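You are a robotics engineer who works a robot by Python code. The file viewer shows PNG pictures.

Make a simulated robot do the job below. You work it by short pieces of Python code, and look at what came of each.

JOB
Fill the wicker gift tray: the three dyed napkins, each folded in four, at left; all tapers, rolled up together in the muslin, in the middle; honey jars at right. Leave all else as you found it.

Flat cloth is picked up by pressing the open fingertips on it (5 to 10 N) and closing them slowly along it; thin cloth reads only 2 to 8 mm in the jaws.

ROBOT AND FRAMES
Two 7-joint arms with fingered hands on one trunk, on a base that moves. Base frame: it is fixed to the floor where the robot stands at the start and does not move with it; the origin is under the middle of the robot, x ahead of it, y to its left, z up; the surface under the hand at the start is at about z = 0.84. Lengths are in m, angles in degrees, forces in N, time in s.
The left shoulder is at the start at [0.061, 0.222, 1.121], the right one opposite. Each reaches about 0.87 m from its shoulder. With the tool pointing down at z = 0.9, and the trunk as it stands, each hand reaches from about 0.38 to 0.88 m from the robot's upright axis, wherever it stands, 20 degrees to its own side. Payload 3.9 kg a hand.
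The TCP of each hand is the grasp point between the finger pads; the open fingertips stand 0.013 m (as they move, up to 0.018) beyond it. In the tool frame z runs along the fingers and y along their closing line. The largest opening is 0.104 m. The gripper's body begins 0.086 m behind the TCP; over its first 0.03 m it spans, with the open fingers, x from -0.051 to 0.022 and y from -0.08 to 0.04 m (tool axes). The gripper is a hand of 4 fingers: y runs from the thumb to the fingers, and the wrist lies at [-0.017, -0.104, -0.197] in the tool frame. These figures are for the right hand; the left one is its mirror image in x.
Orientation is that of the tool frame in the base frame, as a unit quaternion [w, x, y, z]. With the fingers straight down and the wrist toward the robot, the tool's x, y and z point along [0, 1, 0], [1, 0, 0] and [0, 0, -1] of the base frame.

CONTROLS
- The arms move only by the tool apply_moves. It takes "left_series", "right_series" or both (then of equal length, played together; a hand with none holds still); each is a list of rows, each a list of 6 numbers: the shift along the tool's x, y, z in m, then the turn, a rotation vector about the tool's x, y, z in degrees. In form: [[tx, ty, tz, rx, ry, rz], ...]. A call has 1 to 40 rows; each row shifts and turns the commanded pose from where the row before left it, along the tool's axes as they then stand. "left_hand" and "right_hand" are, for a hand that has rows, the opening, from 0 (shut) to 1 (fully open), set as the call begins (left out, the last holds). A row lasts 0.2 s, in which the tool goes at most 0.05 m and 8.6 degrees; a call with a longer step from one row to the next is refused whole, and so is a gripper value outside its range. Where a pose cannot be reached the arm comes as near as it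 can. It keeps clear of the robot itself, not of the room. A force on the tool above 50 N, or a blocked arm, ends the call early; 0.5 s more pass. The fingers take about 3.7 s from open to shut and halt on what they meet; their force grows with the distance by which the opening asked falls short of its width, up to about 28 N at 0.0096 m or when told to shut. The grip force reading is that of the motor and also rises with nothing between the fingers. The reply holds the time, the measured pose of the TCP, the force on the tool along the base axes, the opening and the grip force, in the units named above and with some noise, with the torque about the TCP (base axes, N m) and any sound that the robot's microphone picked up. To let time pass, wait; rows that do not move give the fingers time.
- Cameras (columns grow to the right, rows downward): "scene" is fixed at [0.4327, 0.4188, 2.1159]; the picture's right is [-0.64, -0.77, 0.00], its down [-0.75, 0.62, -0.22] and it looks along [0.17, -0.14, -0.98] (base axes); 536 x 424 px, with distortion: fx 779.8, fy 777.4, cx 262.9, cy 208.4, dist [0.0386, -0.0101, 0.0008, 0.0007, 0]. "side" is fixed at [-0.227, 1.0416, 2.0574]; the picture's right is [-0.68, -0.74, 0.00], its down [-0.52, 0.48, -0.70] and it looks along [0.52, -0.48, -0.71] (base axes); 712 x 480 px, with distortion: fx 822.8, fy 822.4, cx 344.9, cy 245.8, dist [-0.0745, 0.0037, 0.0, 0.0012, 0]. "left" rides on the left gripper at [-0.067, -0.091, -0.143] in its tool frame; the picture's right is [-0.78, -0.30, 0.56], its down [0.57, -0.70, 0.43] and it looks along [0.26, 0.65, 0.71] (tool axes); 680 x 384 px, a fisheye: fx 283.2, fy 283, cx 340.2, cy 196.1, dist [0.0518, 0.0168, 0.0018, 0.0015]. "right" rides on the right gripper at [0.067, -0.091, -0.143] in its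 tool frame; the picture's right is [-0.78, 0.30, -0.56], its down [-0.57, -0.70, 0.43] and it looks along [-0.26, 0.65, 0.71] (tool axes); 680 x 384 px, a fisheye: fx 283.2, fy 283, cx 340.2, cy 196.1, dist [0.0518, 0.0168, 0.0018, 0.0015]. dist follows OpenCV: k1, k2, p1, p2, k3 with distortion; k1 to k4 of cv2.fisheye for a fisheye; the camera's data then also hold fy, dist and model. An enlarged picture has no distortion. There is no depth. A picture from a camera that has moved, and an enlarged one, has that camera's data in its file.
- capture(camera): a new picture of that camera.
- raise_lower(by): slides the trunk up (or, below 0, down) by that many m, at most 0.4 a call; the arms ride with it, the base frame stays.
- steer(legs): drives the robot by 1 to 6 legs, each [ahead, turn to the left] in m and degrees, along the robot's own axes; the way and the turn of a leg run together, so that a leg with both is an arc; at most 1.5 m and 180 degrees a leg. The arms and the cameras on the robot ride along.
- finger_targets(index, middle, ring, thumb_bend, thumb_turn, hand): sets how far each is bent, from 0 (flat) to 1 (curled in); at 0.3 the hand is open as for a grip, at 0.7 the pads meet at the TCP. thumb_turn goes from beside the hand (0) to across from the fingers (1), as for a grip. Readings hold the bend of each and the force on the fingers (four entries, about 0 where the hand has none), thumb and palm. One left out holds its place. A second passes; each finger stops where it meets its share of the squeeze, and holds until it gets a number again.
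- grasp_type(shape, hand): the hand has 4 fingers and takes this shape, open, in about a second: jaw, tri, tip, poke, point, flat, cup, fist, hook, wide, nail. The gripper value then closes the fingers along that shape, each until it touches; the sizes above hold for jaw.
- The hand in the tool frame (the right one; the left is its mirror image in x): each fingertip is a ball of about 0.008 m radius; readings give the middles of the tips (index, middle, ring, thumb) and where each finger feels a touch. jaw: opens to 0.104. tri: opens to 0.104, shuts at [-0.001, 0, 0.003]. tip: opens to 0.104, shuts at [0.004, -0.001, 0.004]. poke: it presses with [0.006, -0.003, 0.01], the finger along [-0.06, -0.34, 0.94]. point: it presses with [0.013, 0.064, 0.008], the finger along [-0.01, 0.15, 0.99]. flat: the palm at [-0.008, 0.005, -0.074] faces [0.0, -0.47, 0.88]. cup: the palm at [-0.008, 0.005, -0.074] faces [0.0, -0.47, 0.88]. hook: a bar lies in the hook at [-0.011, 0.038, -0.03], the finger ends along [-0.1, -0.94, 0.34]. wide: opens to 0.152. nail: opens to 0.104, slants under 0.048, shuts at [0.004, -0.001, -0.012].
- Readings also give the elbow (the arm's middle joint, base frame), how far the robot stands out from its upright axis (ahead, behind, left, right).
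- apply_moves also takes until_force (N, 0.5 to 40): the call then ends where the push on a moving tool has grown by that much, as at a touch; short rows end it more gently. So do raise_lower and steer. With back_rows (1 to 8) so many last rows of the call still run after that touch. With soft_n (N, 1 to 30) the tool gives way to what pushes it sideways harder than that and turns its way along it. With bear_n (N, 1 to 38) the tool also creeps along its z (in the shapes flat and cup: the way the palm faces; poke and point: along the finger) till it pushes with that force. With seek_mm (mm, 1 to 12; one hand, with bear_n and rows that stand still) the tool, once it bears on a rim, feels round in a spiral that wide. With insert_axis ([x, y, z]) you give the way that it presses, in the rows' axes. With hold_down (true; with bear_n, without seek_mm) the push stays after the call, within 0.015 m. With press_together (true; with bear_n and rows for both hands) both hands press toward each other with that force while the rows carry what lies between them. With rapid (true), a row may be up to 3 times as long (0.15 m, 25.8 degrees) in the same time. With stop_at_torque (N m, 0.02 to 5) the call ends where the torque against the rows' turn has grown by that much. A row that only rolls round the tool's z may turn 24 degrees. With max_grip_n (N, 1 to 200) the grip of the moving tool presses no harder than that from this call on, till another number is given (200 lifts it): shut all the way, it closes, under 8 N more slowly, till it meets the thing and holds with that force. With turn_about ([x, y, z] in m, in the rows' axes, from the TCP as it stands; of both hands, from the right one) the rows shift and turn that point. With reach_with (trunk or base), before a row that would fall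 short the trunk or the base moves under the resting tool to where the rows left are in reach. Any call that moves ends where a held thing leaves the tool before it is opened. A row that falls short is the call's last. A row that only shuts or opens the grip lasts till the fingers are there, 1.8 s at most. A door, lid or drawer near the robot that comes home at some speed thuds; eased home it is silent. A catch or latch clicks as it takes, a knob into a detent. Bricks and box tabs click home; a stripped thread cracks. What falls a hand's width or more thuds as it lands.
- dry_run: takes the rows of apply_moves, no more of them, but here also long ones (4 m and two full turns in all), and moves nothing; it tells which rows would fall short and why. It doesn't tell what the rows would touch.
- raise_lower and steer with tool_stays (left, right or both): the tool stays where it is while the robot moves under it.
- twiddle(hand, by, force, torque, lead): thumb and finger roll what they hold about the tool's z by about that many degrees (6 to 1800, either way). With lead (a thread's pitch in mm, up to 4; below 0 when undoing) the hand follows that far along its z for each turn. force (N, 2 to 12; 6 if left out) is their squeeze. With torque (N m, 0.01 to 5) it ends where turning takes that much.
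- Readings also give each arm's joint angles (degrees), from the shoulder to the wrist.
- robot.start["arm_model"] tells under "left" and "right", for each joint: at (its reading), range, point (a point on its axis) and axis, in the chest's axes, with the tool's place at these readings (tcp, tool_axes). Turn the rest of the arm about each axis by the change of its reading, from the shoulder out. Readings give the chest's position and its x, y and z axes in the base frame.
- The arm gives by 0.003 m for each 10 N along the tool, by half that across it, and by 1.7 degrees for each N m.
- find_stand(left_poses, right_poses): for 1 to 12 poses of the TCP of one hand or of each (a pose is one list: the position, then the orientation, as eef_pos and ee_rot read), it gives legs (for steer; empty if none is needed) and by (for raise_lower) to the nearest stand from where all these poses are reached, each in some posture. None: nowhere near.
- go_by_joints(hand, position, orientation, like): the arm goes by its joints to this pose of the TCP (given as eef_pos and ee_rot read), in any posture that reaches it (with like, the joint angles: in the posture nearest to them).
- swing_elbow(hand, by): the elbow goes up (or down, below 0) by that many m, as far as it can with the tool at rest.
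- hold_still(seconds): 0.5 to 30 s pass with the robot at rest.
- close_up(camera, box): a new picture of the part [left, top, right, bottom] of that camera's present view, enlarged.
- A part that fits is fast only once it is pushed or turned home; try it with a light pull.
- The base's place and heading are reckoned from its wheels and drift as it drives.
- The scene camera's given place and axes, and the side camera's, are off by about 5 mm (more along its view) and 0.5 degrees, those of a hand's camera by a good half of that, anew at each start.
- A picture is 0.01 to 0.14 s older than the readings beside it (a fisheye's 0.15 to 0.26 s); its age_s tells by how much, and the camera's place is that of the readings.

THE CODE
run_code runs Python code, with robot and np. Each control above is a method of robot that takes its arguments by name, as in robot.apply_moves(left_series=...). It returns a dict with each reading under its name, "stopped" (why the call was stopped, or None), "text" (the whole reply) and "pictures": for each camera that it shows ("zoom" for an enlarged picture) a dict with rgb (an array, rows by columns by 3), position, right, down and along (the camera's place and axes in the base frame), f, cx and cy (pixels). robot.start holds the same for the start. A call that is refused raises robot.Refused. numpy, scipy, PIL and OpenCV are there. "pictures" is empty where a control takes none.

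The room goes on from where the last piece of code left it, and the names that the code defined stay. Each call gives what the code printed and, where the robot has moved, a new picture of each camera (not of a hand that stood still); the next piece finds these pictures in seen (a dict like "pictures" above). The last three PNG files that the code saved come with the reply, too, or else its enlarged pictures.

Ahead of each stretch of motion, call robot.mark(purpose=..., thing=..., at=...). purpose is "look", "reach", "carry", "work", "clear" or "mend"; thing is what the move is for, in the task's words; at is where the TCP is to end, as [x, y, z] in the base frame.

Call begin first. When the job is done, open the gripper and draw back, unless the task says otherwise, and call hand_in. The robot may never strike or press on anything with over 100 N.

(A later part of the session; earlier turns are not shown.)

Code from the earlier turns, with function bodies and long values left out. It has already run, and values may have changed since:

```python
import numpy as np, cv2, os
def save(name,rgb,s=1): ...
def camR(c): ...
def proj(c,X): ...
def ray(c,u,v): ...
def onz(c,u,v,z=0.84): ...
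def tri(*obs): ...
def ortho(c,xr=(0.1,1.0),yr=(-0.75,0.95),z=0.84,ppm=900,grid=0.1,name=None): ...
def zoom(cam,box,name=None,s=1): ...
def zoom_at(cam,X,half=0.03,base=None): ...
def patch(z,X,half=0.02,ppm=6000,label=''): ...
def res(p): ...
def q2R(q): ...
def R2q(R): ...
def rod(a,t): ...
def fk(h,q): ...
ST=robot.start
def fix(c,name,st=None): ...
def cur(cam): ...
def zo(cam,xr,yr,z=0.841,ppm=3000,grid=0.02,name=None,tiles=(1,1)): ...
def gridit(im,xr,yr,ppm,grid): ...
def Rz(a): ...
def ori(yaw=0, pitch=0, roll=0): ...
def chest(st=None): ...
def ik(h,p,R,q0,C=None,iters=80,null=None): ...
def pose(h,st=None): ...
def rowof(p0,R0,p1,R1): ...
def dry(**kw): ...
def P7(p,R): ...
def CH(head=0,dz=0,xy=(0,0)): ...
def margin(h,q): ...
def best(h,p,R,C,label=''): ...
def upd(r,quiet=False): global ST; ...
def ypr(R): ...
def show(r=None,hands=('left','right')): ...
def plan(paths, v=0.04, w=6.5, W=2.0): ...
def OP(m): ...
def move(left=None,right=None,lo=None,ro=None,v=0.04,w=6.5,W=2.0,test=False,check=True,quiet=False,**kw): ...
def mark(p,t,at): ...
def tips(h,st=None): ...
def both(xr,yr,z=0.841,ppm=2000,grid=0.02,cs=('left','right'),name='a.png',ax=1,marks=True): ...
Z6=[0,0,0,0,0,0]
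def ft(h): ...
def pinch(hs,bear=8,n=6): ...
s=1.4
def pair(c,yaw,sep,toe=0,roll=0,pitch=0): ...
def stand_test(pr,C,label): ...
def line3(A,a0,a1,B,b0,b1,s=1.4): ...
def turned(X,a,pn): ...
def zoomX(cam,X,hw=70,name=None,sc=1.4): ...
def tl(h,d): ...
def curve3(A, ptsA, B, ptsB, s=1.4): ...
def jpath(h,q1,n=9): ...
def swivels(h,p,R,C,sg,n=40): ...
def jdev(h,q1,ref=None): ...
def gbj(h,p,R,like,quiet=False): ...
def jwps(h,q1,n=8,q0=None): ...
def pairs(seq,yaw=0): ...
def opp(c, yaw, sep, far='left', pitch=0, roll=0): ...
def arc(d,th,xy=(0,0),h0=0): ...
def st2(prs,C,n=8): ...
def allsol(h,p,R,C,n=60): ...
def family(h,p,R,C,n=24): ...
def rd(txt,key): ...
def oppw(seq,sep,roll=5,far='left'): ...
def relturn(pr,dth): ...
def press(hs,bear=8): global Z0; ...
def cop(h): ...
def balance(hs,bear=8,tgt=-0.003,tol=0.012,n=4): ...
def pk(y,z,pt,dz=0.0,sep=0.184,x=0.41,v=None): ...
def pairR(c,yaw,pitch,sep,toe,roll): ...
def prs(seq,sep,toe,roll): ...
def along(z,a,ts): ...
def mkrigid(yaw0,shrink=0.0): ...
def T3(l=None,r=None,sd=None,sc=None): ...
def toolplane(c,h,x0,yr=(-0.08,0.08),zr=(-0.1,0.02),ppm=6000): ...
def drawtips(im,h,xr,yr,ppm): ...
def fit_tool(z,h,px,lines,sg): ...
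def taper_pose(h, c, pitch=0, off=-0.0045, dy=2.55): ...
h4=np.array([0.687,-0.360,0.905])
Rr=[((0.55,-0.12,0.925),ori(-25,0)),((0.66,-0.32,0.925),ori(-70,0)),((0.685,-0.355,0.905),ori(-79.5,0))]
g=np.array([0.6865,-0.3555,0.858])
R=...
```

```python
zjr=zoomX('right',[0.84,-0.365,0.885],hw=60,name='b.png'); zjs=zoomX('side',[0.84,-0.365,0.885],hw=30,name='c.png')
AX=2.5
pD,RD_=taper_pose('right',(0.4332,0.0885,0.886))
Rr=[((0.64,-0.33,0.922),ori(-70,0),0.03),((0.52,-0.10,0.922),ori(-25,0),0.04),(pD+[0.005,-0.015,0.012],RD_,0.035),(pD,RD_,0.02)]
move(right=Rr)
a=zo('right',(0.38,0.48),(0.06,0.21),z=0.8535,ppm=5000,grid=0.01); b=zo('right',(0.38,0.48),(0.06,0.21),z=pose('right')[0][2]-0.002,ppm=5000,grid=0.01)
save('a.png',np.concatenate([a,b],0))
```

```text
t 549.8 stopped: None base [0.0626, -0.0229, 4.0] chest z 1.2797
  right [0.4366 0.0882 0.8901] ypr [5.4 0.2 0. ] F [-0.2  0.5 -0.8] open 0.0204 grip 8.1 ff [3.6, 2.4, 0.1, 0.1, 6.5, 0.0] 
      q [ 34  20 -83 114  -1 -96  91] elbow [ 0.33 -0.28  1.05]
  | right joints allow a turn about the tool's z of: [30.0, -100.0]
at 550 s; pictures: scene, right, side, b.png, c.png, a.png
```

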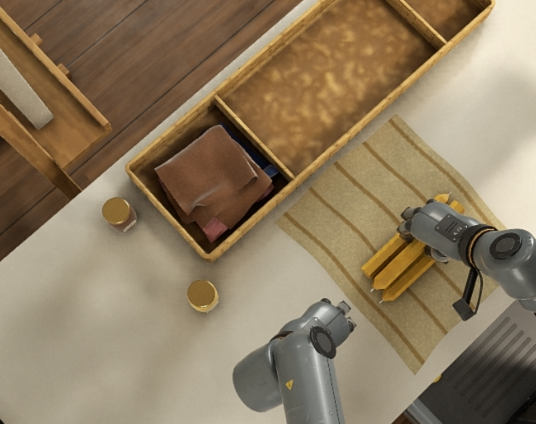

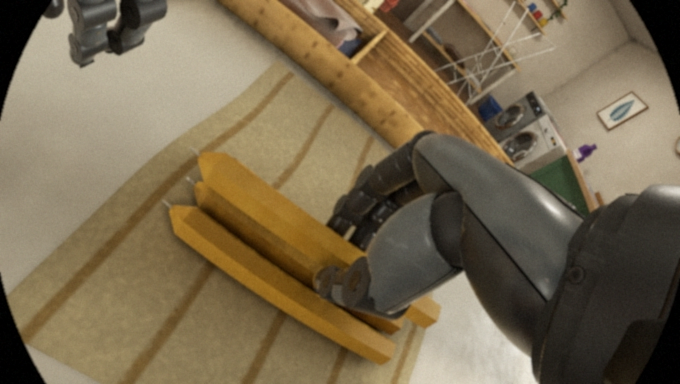

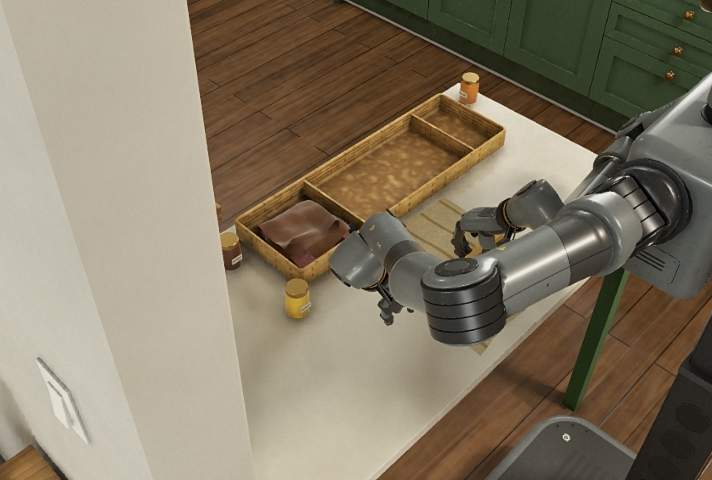

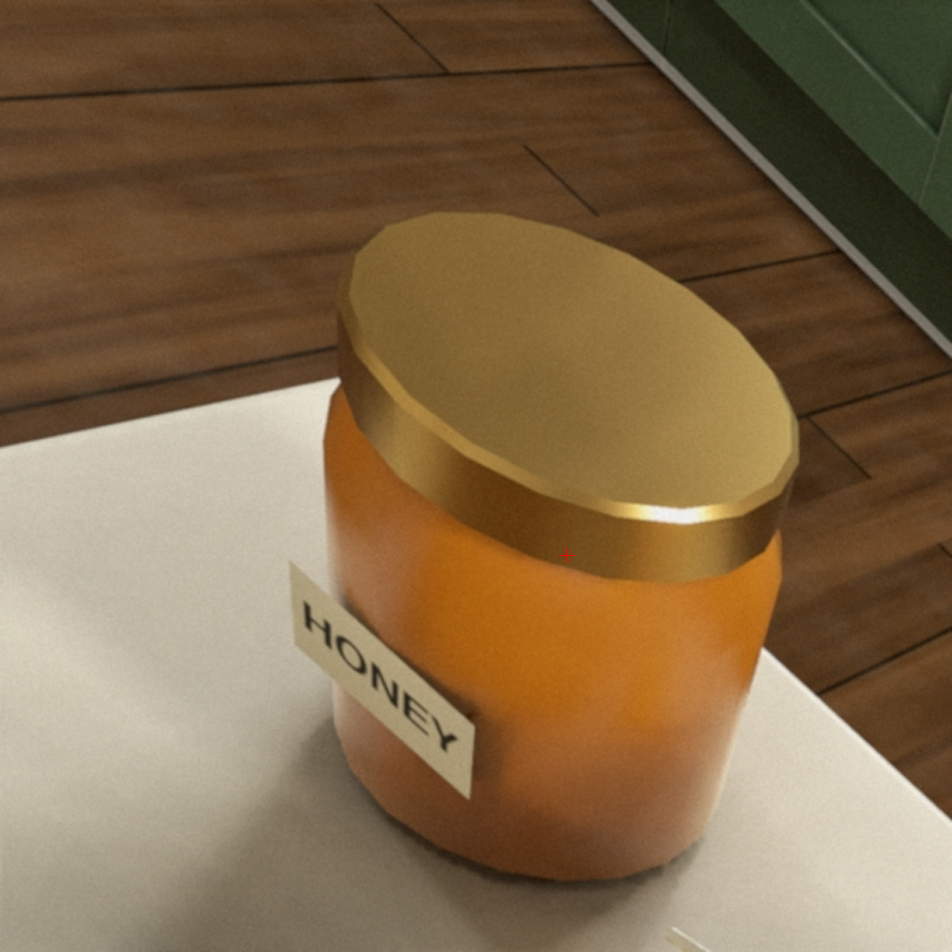

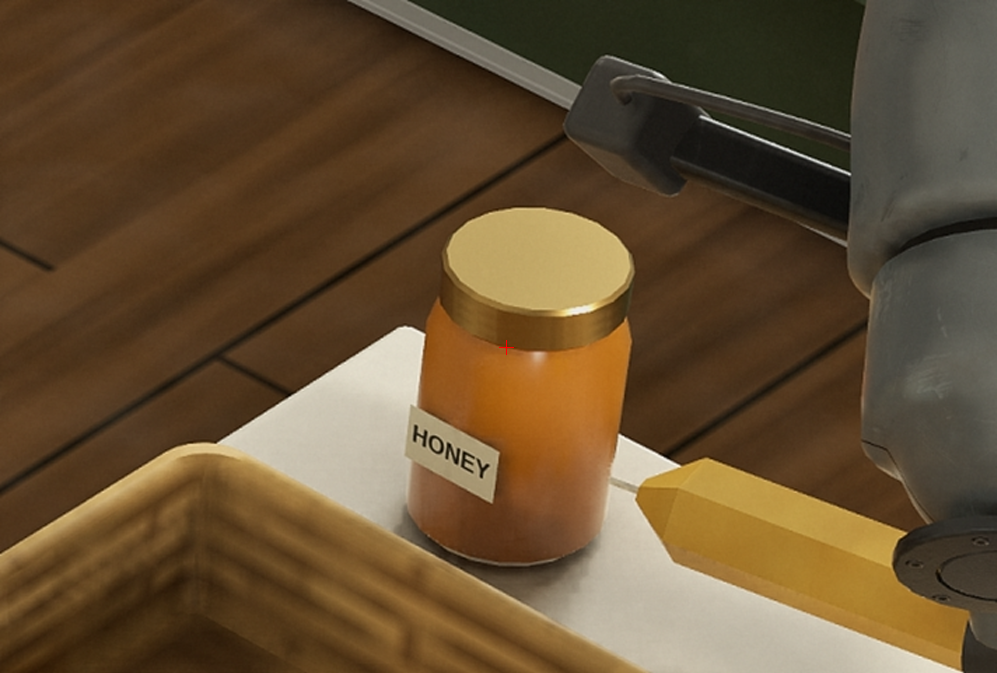

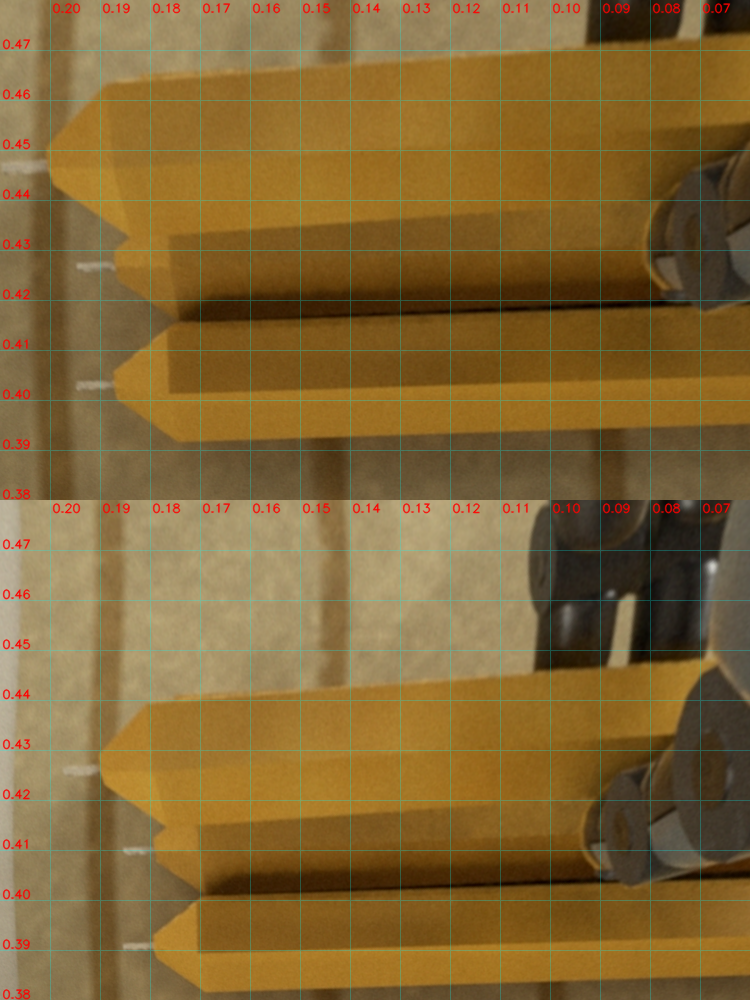

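```python
R=ori(3.7,0); q=np.array([0.4347,0.0865,0.881])
move(right=[(q,R)],v=0.005,quiet=True,check=False)
move(right=[(q+[0,0,-0.010],R)],v=0.002,until_force=1.0,check=False)
p,_=pose('right'); pD_t=p.copy()
mark('clear','fourth taper',p+[0,0,0.035])
upd(robot.apply_moves(right_series=[[0,0,-0.0008,0,0,0],Z6,Z6],right_hand=OP(0.034)),True)
move(right=[(p+[0.0,0,0.035],R,0.015)])
zo('right',(0.28,0.50),(-0.07,0.24),z=0.8435,ppm=3000,grid=0.01,name='a.png',tiles=(2,2))
zoomX('left',[0.435,0.17,0.865],hw=50,name='c.png')
print(tri((zjr,572/s,362/s),(zjs,538/s,259/s)))
```

```text
t 552.4 stopped: stopped in row 6 (right hand): the force on the tool changed by as much as was asked; the commanded pose now lies on the row's line, as far along as the tool got base [0.0626, -0.0229, 4.0] chest z 1.2801
  right [0.4339 0.0872 0.8753] ypr [3.6 0.3 0. ] F [-0.6  0.2  1.6] open 0.0207 grip 8.0 ff [3.3, 2.9, 0.0, 0.0, 8.8, 0.1] 
      q [ 34  20 -84 112  -2 -95  94] elbow [ 0.32 -0.28  1.05]
  | right joints allow a turn about the tool's z of: [40.0, -100.0]
  | stopped in row 6 (right hand): the force on the tool changed by as much as was asked; the commanded pose now lies on the row's line, as far along as the tool got
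t 555.3 stopped: None base [0.0626, -0.0229, 4.0] chest z 1.2801
  right [0.433  0.0872 0.9114] ypr [ 3.7 -0.2 -0.3] F [-0.3  0.5 -0.3] open 0.0351 grip 0.0 ff [0.1, 0.1, 0.0, 0.0, 0.1, 0.1] 
      q [  35   19  -82  116   -1 -100   92] elbow [ 0.33 -0.28  1.05]
  | right joints allow a turn about the tool's z of: [20.0, -280.0]
(array([ 0.8259, -0.3508,  0.9252]), [0.0032, 0.0032])
at 555 s; pictures: scene, right, side, a.png, c.png
```

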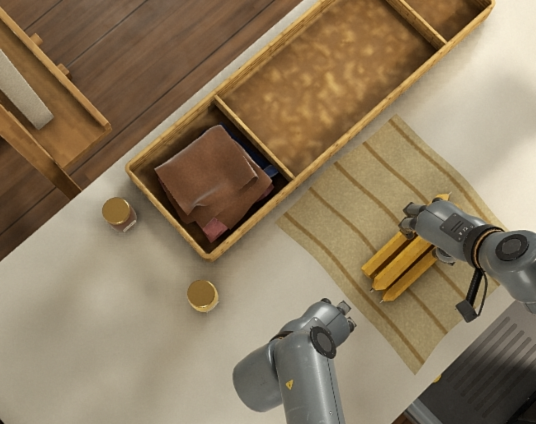

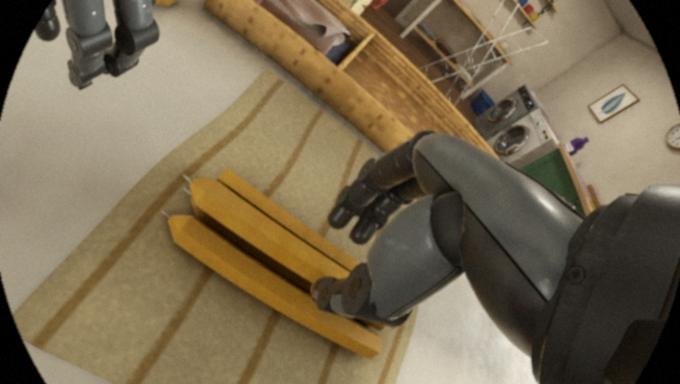

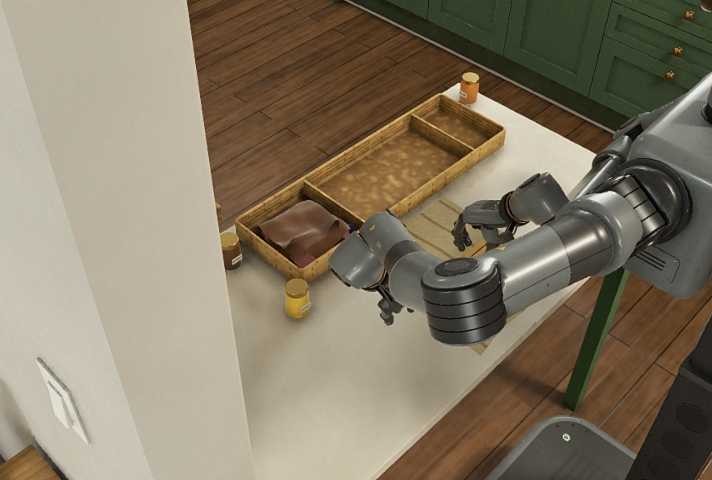

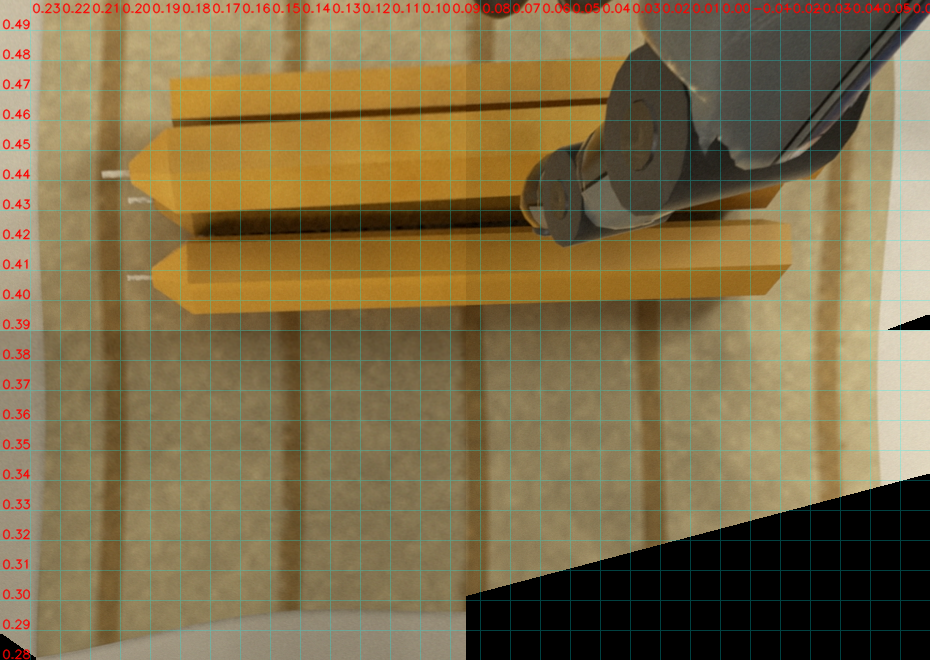

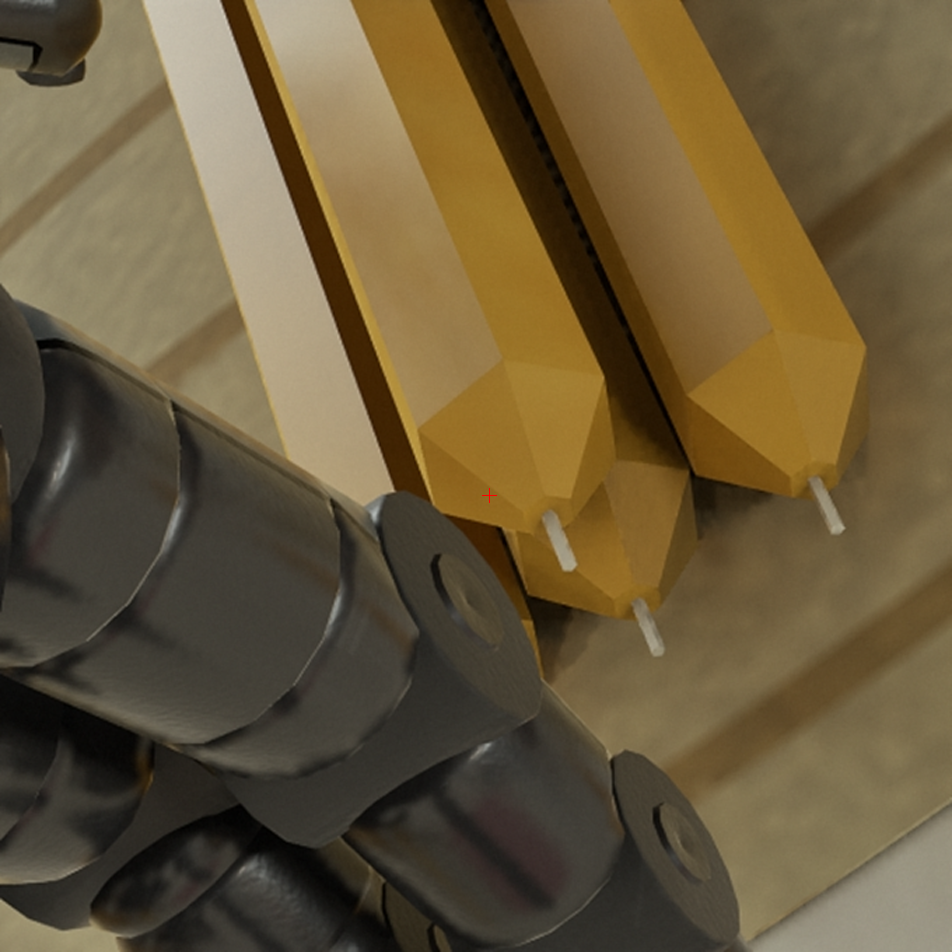

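```python
def PP2(c,pitch,sep=0.2,toe=0,yaw=2.0): return pair(c,yaw,sep,toe,0,pitch)
for toe in (0,20):
  for dz in (0.16,0.22,0.28):
    C=CH(4,dz,(0.0626,-0.0229))
    print(toe,dz,st2([PP2((0.32,0.087,0.89),0,toe=toe),PP2((0.32,0.087,0.854),0,toe=toe),PP2((0.345,0.087,0.905),15,toe=toe),PP2((0.40,0.087,0.925),30,toe=toe),PP2((0.455,0.087,0.89),40,toe=toe),PP2((0.58,0.087,0.854),0,toe=toe),PP2((0.47,0.087,0.98),-15,toe=toe),PP2((0.38,0.087,0.89),-25,toe=toe)],C,n=8))
zo('scene',(0.26,0.66),(-0.08,0.26),z=0.842,ppm=2400,grid=0.02,name='a.png',tiles=(2,2))
```

```text
0 0.16 l   0 r  17 | l   4 r  22 | l   0 r  17 | l   6 r  12 | l  21 r  28 | l  31 r  40 | l   0 r  16 | l  11 r  26 |
0 0.22 l   9 r  25 | l  16 r  31 | l   9 r  23 | l  14 r  20 | l  31 r  20 | l  43 r  48 | l   8 r  24 | l  23 r  37 |
0 0.28 l  21 r  35 | l  28 r  41 | l  16 r  32 | l  23 r  28 | l  39 r  46 | l  54 r  44 | l  19 r  30 | l  13 r  48 |
20 0.16 l  -- r  10 | l   6 r  16 | l  -- r  14 | l   6 r  13 | l  23 r  28 | l  32 r  40 | l   1 r   8 | l  14 r  20 |
20 0.22 l  10 r  21 | l  17 r  25 | l   7 r  18 | l  15 r  21 | l  31 r  37 | l  43 r  49 | l   8 r  17 | l  26 r  32 |
20 0.28 l  22 r  29 | l  30 r  38 | l  17 r  28 | l  21 r  29 | l  40 r  38 | l  54 r  55 | l  21 r  27 | l  33 r  44 |
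at 555 s; pictures: a.png
```

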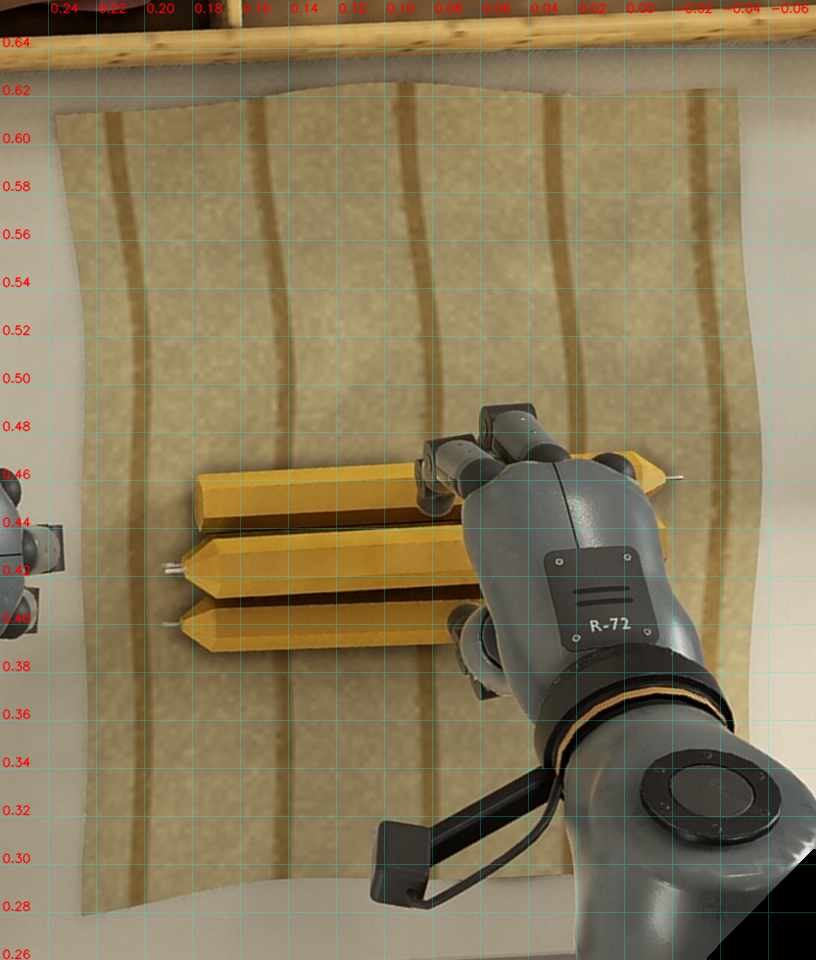

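```python
mark('reach','muslin',(0.324,-0.015,0.875))
upd(robot.raise_lower(by=0.10),True); show(None,('left','right'))
L=[((0.37,0.235,0.94),ori(-40,0)),((0.318,0.188,0.875),ori(0,0))]
Rr=[((0.37,0.02,0.945),ori(3,0)),((0.326,-0.015,0.877),ori(3,0))]
if move(left=L,right=Rr,test=True):
    move(left=L,right=Rr,lo=0.035,ro=0.035,v=0.035)
    a=zo('left',(0.25,0.38),(0.12,0.25),z=0.842,ppm=4000,grid=0.01); drawtips(a,'left',(0.25,0.38),(0.12,0.25),4000)
    b=zo('right',(0.25,0.38),(-0.08,0.05),z=0.844,ppm=4000,grid=0.01); drawtips(b,'right',(0.25,0.38),(-0.08,0.05),4000)
    save('a.png',np.concatenate([a,b],1))
```

```text
t 557.1 stopped: None base [0.0626, -0.0229, 4.0] chest z 1.3802
  left [0.4199 0.3001 1.0041] ypr [-87.   -0.1  -0.1] F [-0.4  0.2 -0.5] open 0.0345 grip 0.1 ff [0.2, 0.1, 0.0, 0.0, 0.1, 0.0] 
      q [ 28  96 -56 121 123 -46 -80] elbow [0.16 0.49 1.41]
  right [0.434  0.0873 1.0096] ypr [ 3.6 -0.1 -0.2] F [-0.2  0.3  0.2] open 0.0351 grip 0.0 ff [0.0, 0.0, 0.0, 0.1, 0.0, 0.0] 
      q [  35   20  -82  116   -1 -100   92] elbow [ 0.33 -0.28  1.16]
16 rows; every row is in reach
t 560.7 stopped: None base [0.0626, -0.0229, 4.0] chest z 1.3801
  left [0.3179 0.1889 0.8759] ypr [ 0.2 -0.   0.2] F [-0.1  0.2 -0.5] open 0.036 grip 0.0 ff [0.0, 0.1, 0.0, 0.0, 0.1, 0.0] 
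      q [-43  37 -36 124 -29 -40  52] elbow [-0.08  0.33  1.2 ]
  right [ 0.3256 -0.0156  0.8779] ypr [ 3.2 -0.1 -0.1] F [-0.2  0.3  0.1] open 0.036 grip 0.0 ff [0.0, 0.0, 0.0, 0.0, 0.1, 0.0] 
      q [  20   36 -100  116  -22  -87  108] elbow [ 0.26 -0.38  1.15]
  | left joints allow a turn about the tool's z of: [100.0, -40.0]
  | right joints allow a turn about the tool's z of: [60.0, -230.0]
at 561 s; pictures: scene, right, left, side, a.png
```

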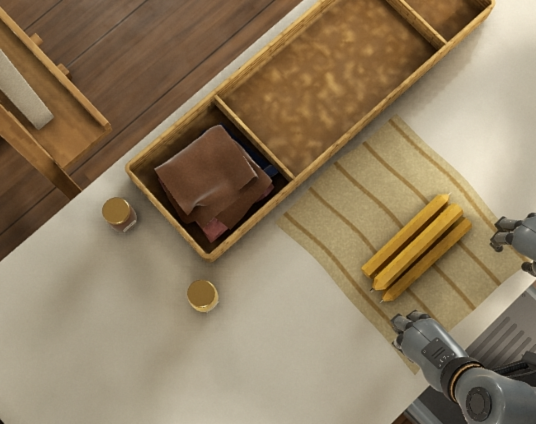

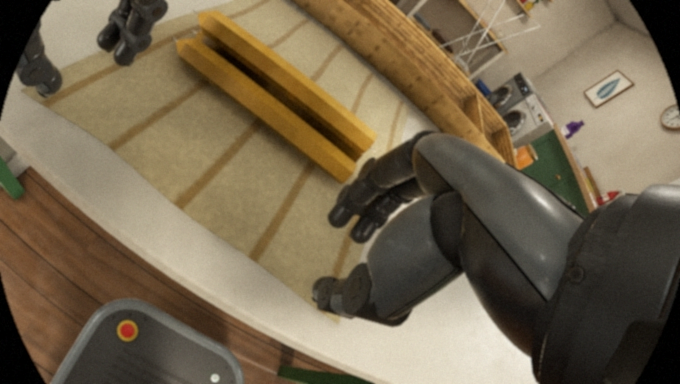

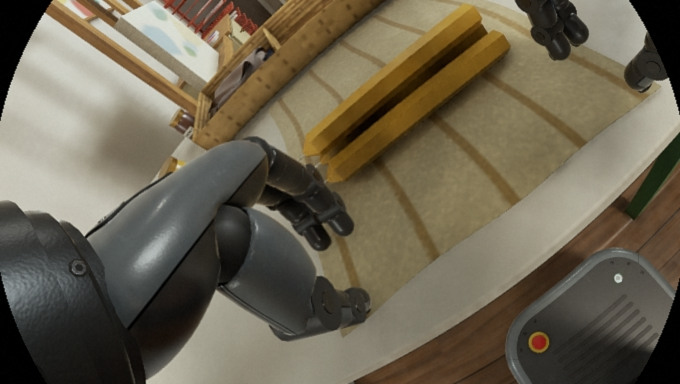

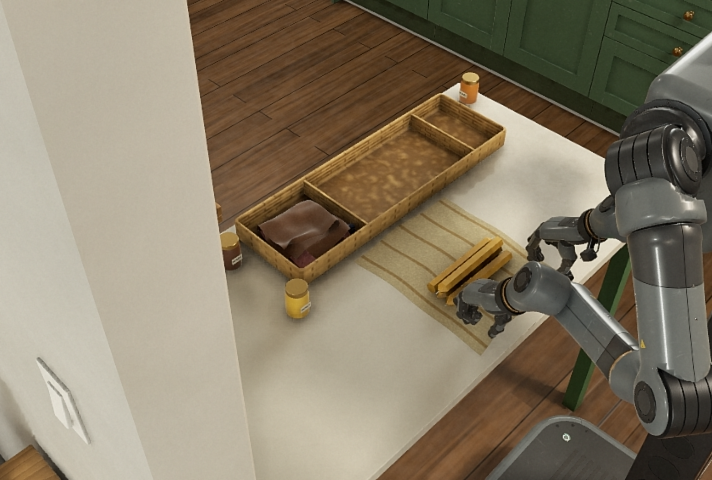

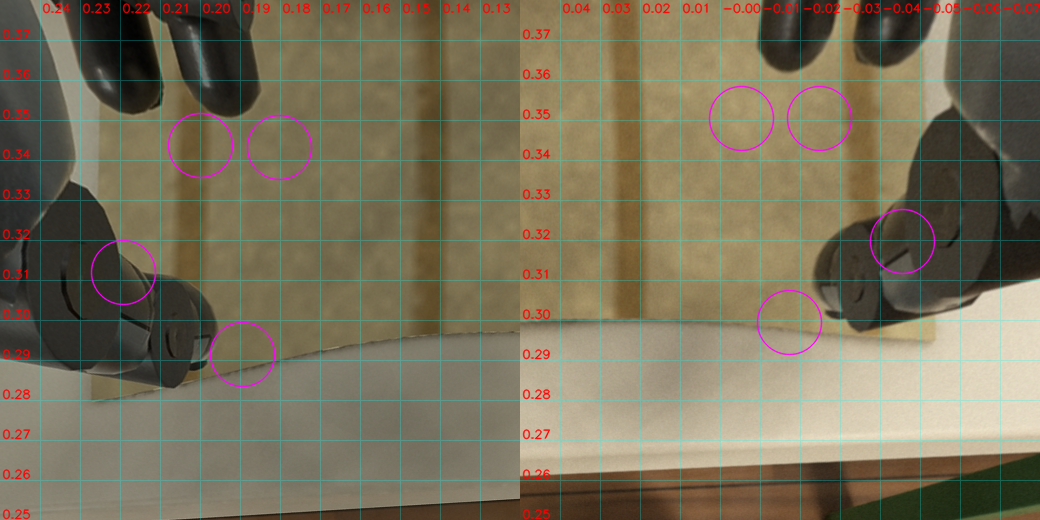

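```python
hs=('left','right')
mark('reach','muslin',(0.333,-0.015,0.856))
move(left=[((0.323,0.188,0.858),ori(0,0))],right=[((0.333,-0.015,0.860),ori(3,0))],v=0.012,quiet=True)
press(hs); ok=balance(hs); print(ok); show(None,hs)
```

```text
cop {'left': -0.001, 'right': -0.0267} [np.float64(-0.2), np.float64(-0.0)]
cop {'left': 0.0016, 'right': 0.0043} [np.float64(-0.1), np.float64(0.6)]
True
t 564.2 stopped: None base [0.0626, -0.0229, 4.0] chest z 1.3802
  left [0.3232 0.1878 0.8552] ypr [-0.  -0.1  0.2] F [-1.1  1.3  6.4] open 0.0351 grip 0.0 ff [0.1, 0.1, 0.0, 0.1, 2.9, 0.0] 
      q [-41  34 -36 119 -30 -38  52] elbow [-0.07  0.32  1.19]
  right [ 0.3334 -0.0142  0.8539] ypr [2.6 0.6 0.1] F [-0.1 -1.2  6.6] open 0.0357 grip 0.0 ff [0.0, 0.0, 0.0, 0.0, 0.0, 0.0] 
      q [ 20  35 -99 111 -22 -83 109] elbow [ 0.25 -0.37  1.14]
  | left joints allow a turn about the tool's z of: [340.0, -40.0]
  | right joints allow a turn about the tool's z of: [60.0, -250.0]
at 564 s; pictures: scene, right, left, side
```

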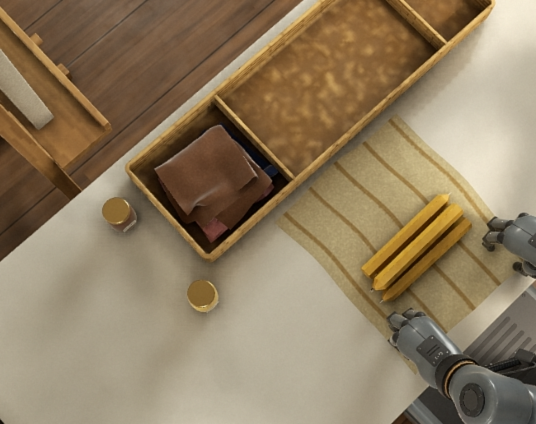

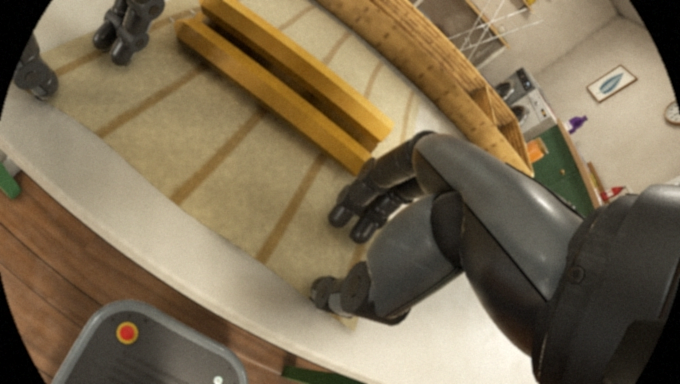

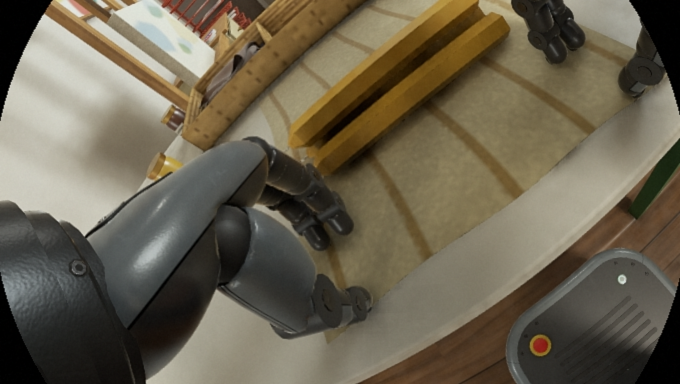

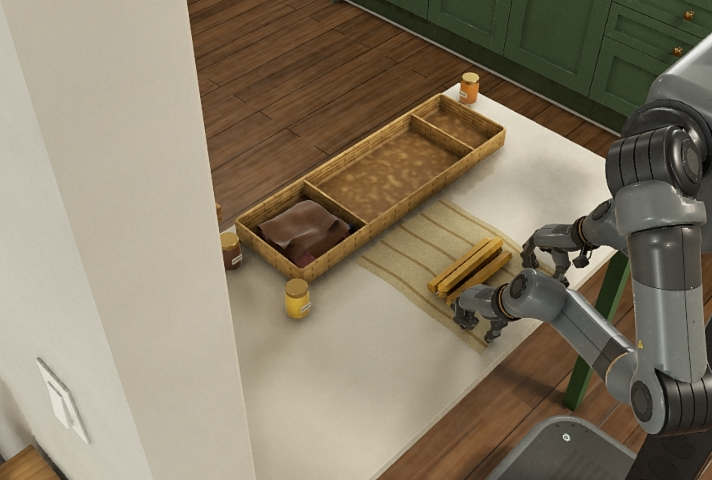

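```python
zoomX('left',tips('left')[3]-[0,0,0.005],hw=35,name='a.png'); zoomX('right',tips('right')[3]-[0,0,0.005],hw=35,name='b.png')
```

```text
at 564 s; pictures: a.png, b.png
```

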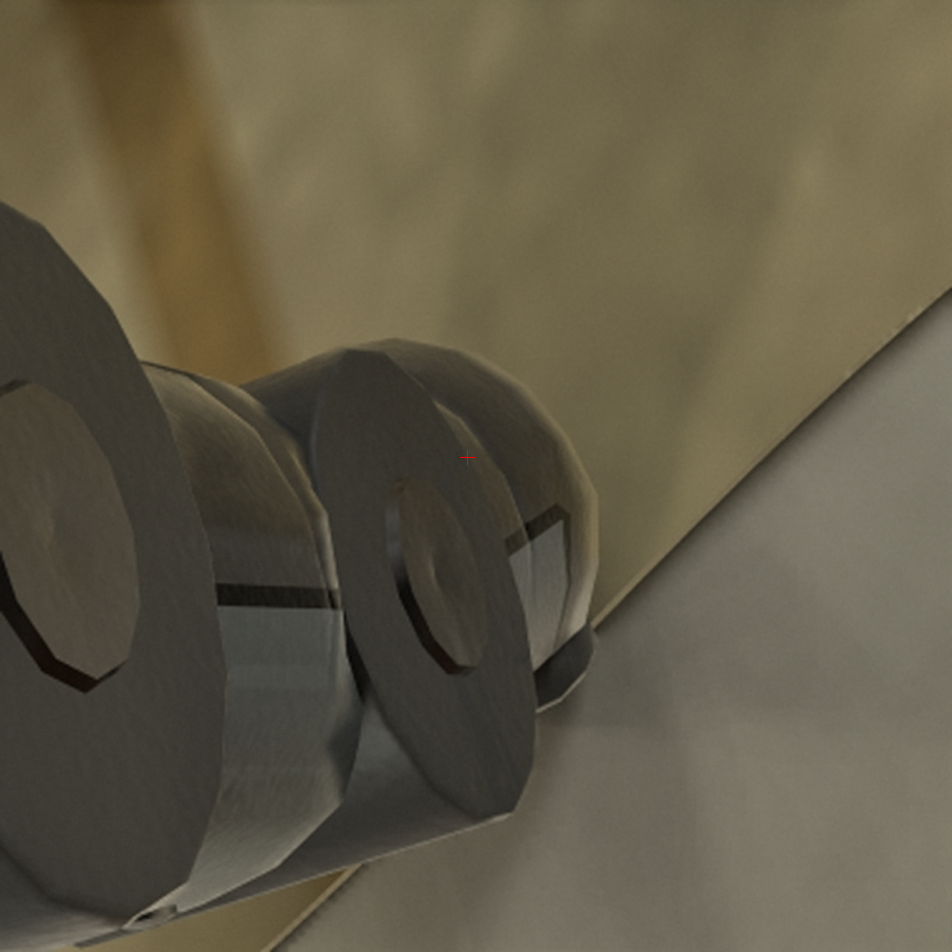

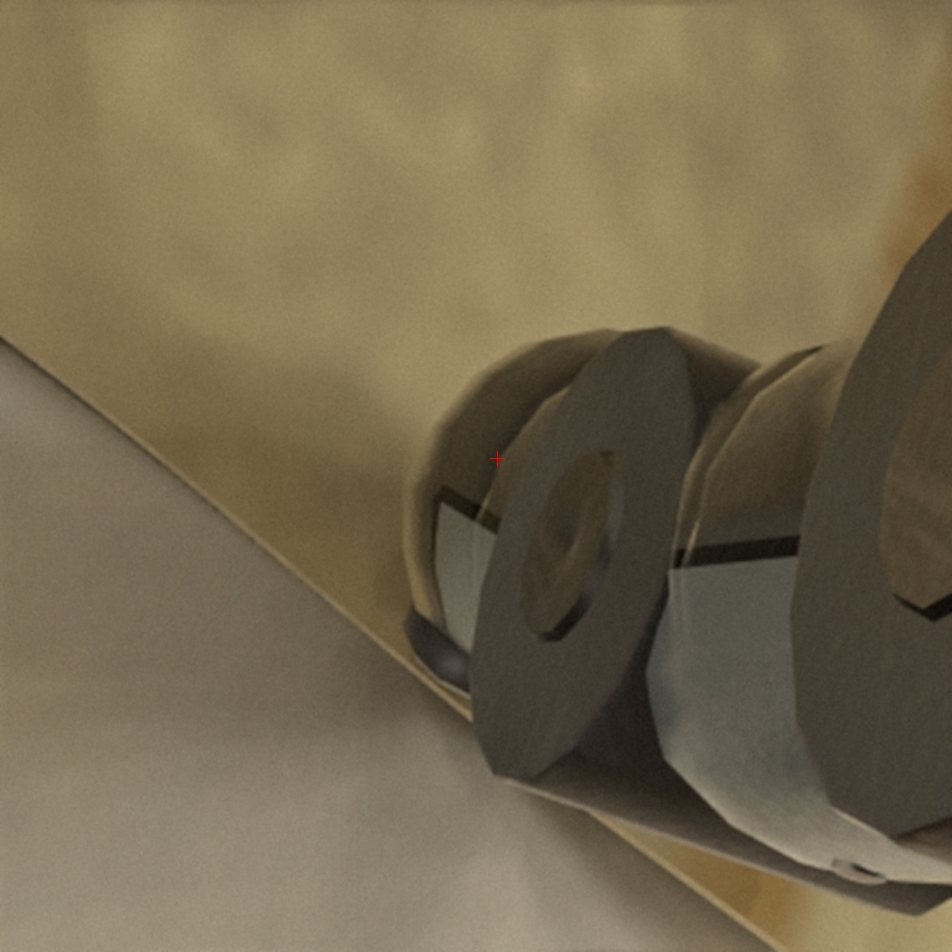

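```python
rows=[[0,0.0015,0,0,0,0]]*5+[Z6]*2
upd(robot.apply_moves(left_series=rows,right_series=rows,left_hand=0,right_hand=0,bear_n=8,max_grip_n=16),True); show(None,hs)
for h in hs: print(ST[h+'_fingertips'])
zoomX('left',pose('left')[0],hw=70,name='a.png'); zoomX('right',pose('right')[0],hw=70,name='b.png')
zo('scene',(0.26,0.66),(-0.08,0.26),z=0.842,ppm=2400,grid=0.02,name='c.png',tiles=(2,2))
```

```text
t 566.1 stopped: None base [0.0626, -0.0229, 4.0] chest z 1.3803
  left [0.3307 0.1862 0.856 ] ypr [-0.2 -0.2 -0.2] F [-1.3 -1.   9.3] open 0.0 grip 5.9 ff [0.0, 0.1, 0.0, 0.1, 0.9, 0.0] 
      q [-40  34 -36 119 -28 -38  52] elbow [-0.07  0.33  1.18]
  right [ 0.3416 -0.0132  0.8553] ypr [2.7 0.3 0.3] F [ 1.4  0.4 10.1] open 0.0 grip 11.2 ff [0.0, 0.1, 0.1, 0.1, 0.1, 0.0] 
      q [ 20  35 -98 111 -21 -82 108] elbow [ 0.26 -0.37  1.14]
  | left joints allow a turn about the tool's z of: [100.0, -40.0]
  | right joints allow a turn about the tool's z of: [60.0, -250.0]
[[-0.008, 0.0126, 0.0048], [0.0107, 0.0015, 0.0038], [0.0303, -0.006, -0.0539], [-0.0002, -0.01, 0.0045]]
[[0.0066, 0.0068, 0.0048], [-0.0111, 0.0043, 0.0051], [-0.0297, -0.0077, -0.0542], [-0.0009, -0.0102, 0.004]]
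at 567 s; pictures: scene, right, left, side, a.png, b.png, c.png
```

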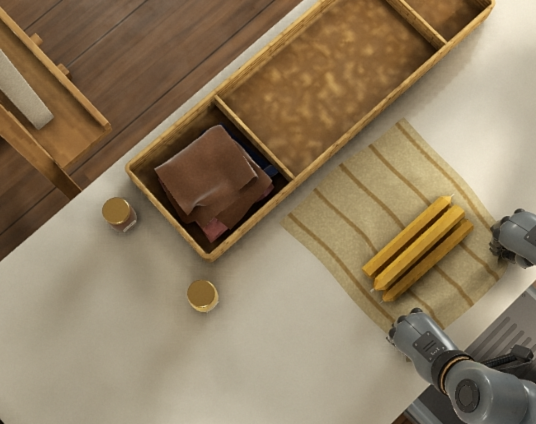

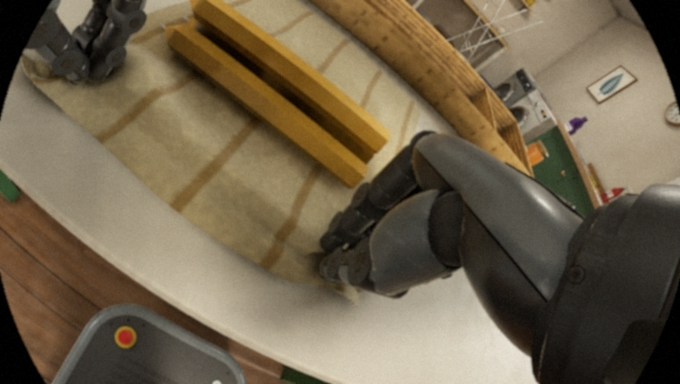

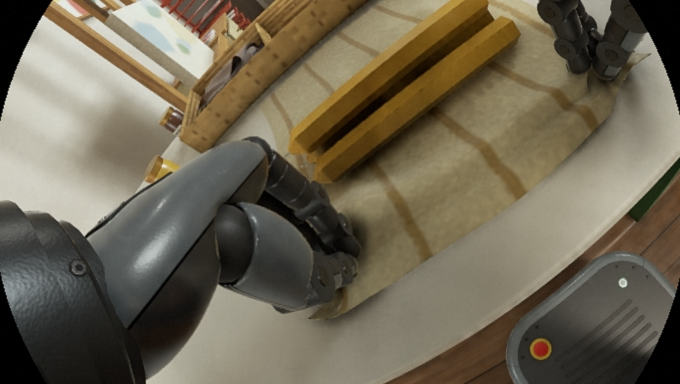

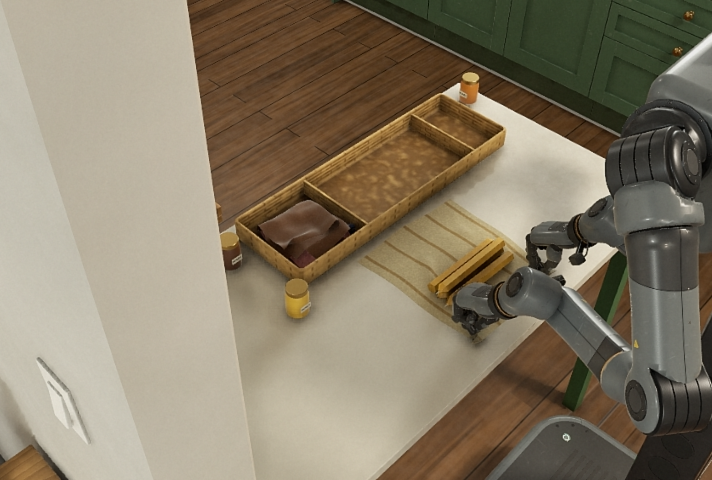

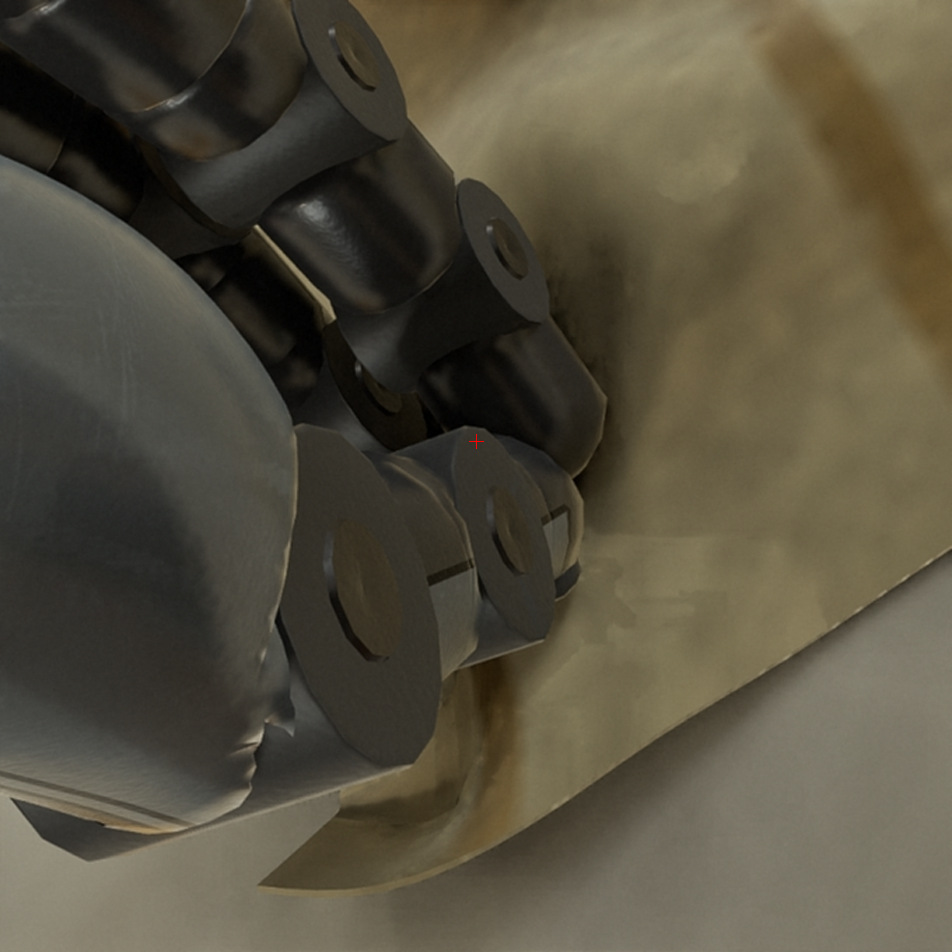

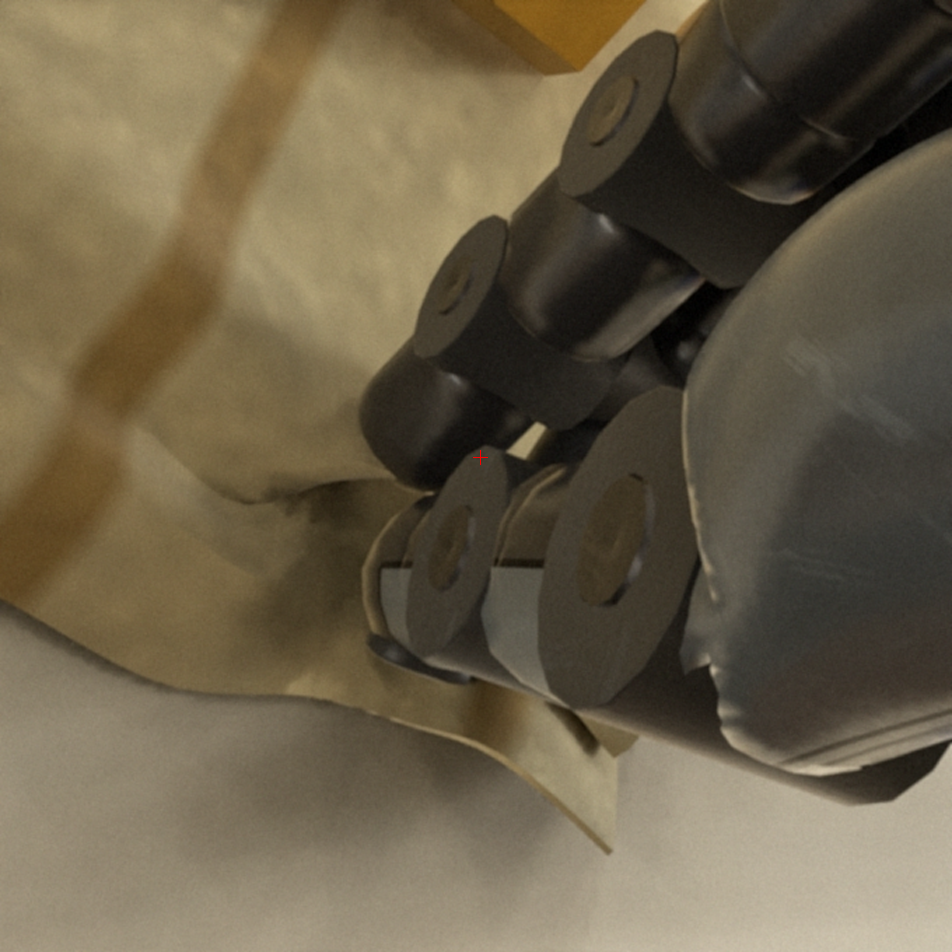

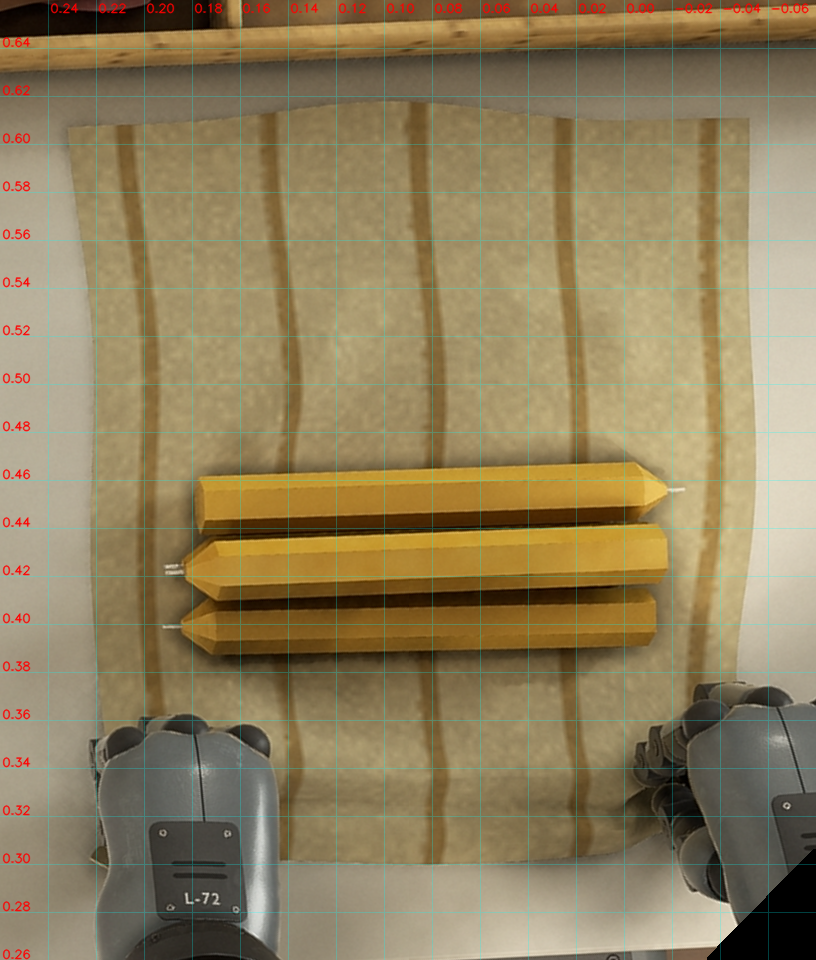

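```python
pL,RL=pose('left'); pR,RR=pose('right')
mark('work','muslin',pR+[0.003,0,0.022])
move(left=[(pL+[0.003,0,0.022],RL)],right=[(pR+[0.003,0,0.022],RR)],v=0.007)
for h in hs: print(ST[h+'_fingertips'])
zoomX('left',pose('left')[0],hw=70,name='a.png'); zoomX('right',pose('right')[0],hw=70,name='b.png')
```

```text
t 568.4 stopped: None base [0.0626, -0.0229, 4.0] chest z 1.3802
  left [0.3334 0.1875 0.8729] ypr [0.  0.2 0. ] F [-0.1  0.  -0.4] open 0.0 grip 16.3 ff [0.0, 0.0, 0.0, 0.0, 0.0, 0.0] 
      q [-40  36 -36 123 -26 -41  51] elbow [-0.07  0.33  1.19]
  right [ 0.343  -0.0146  0.8734] ypr [2.8 0.8 0. ] F [-0.4  0.2  0.1] open 0.0 grip 15.3 ff [0.0, 0.1, 0.0, 0.0, 0.0, 0.0] 
      q [ 20  36 -97 114 -20 -84 106] elbow [ 0.26 -0.37  1.15]
  | left joints allow a turn about the tool's z of: [100.0, -40.0]
  | right joints allow a turn about the tool's z of: [60.0, -240.0]
[[-0.0068, 0.0073, 0.0033], [0.0114, -0.0027, 0.0008], [0.0294, -0.0038, -0.0645], [-0.0006, -0.0021, 0.0005]]
[[0.0068, 0.0034, 0.0034], [-0.0107, -0.0015, 0.0021], [-0.0302, -0.0045, -0.0627], [0.0001, -0.0035, 0.0019]]
at 569 s; pictures: scene, right, left, side, a.png, b.png
```

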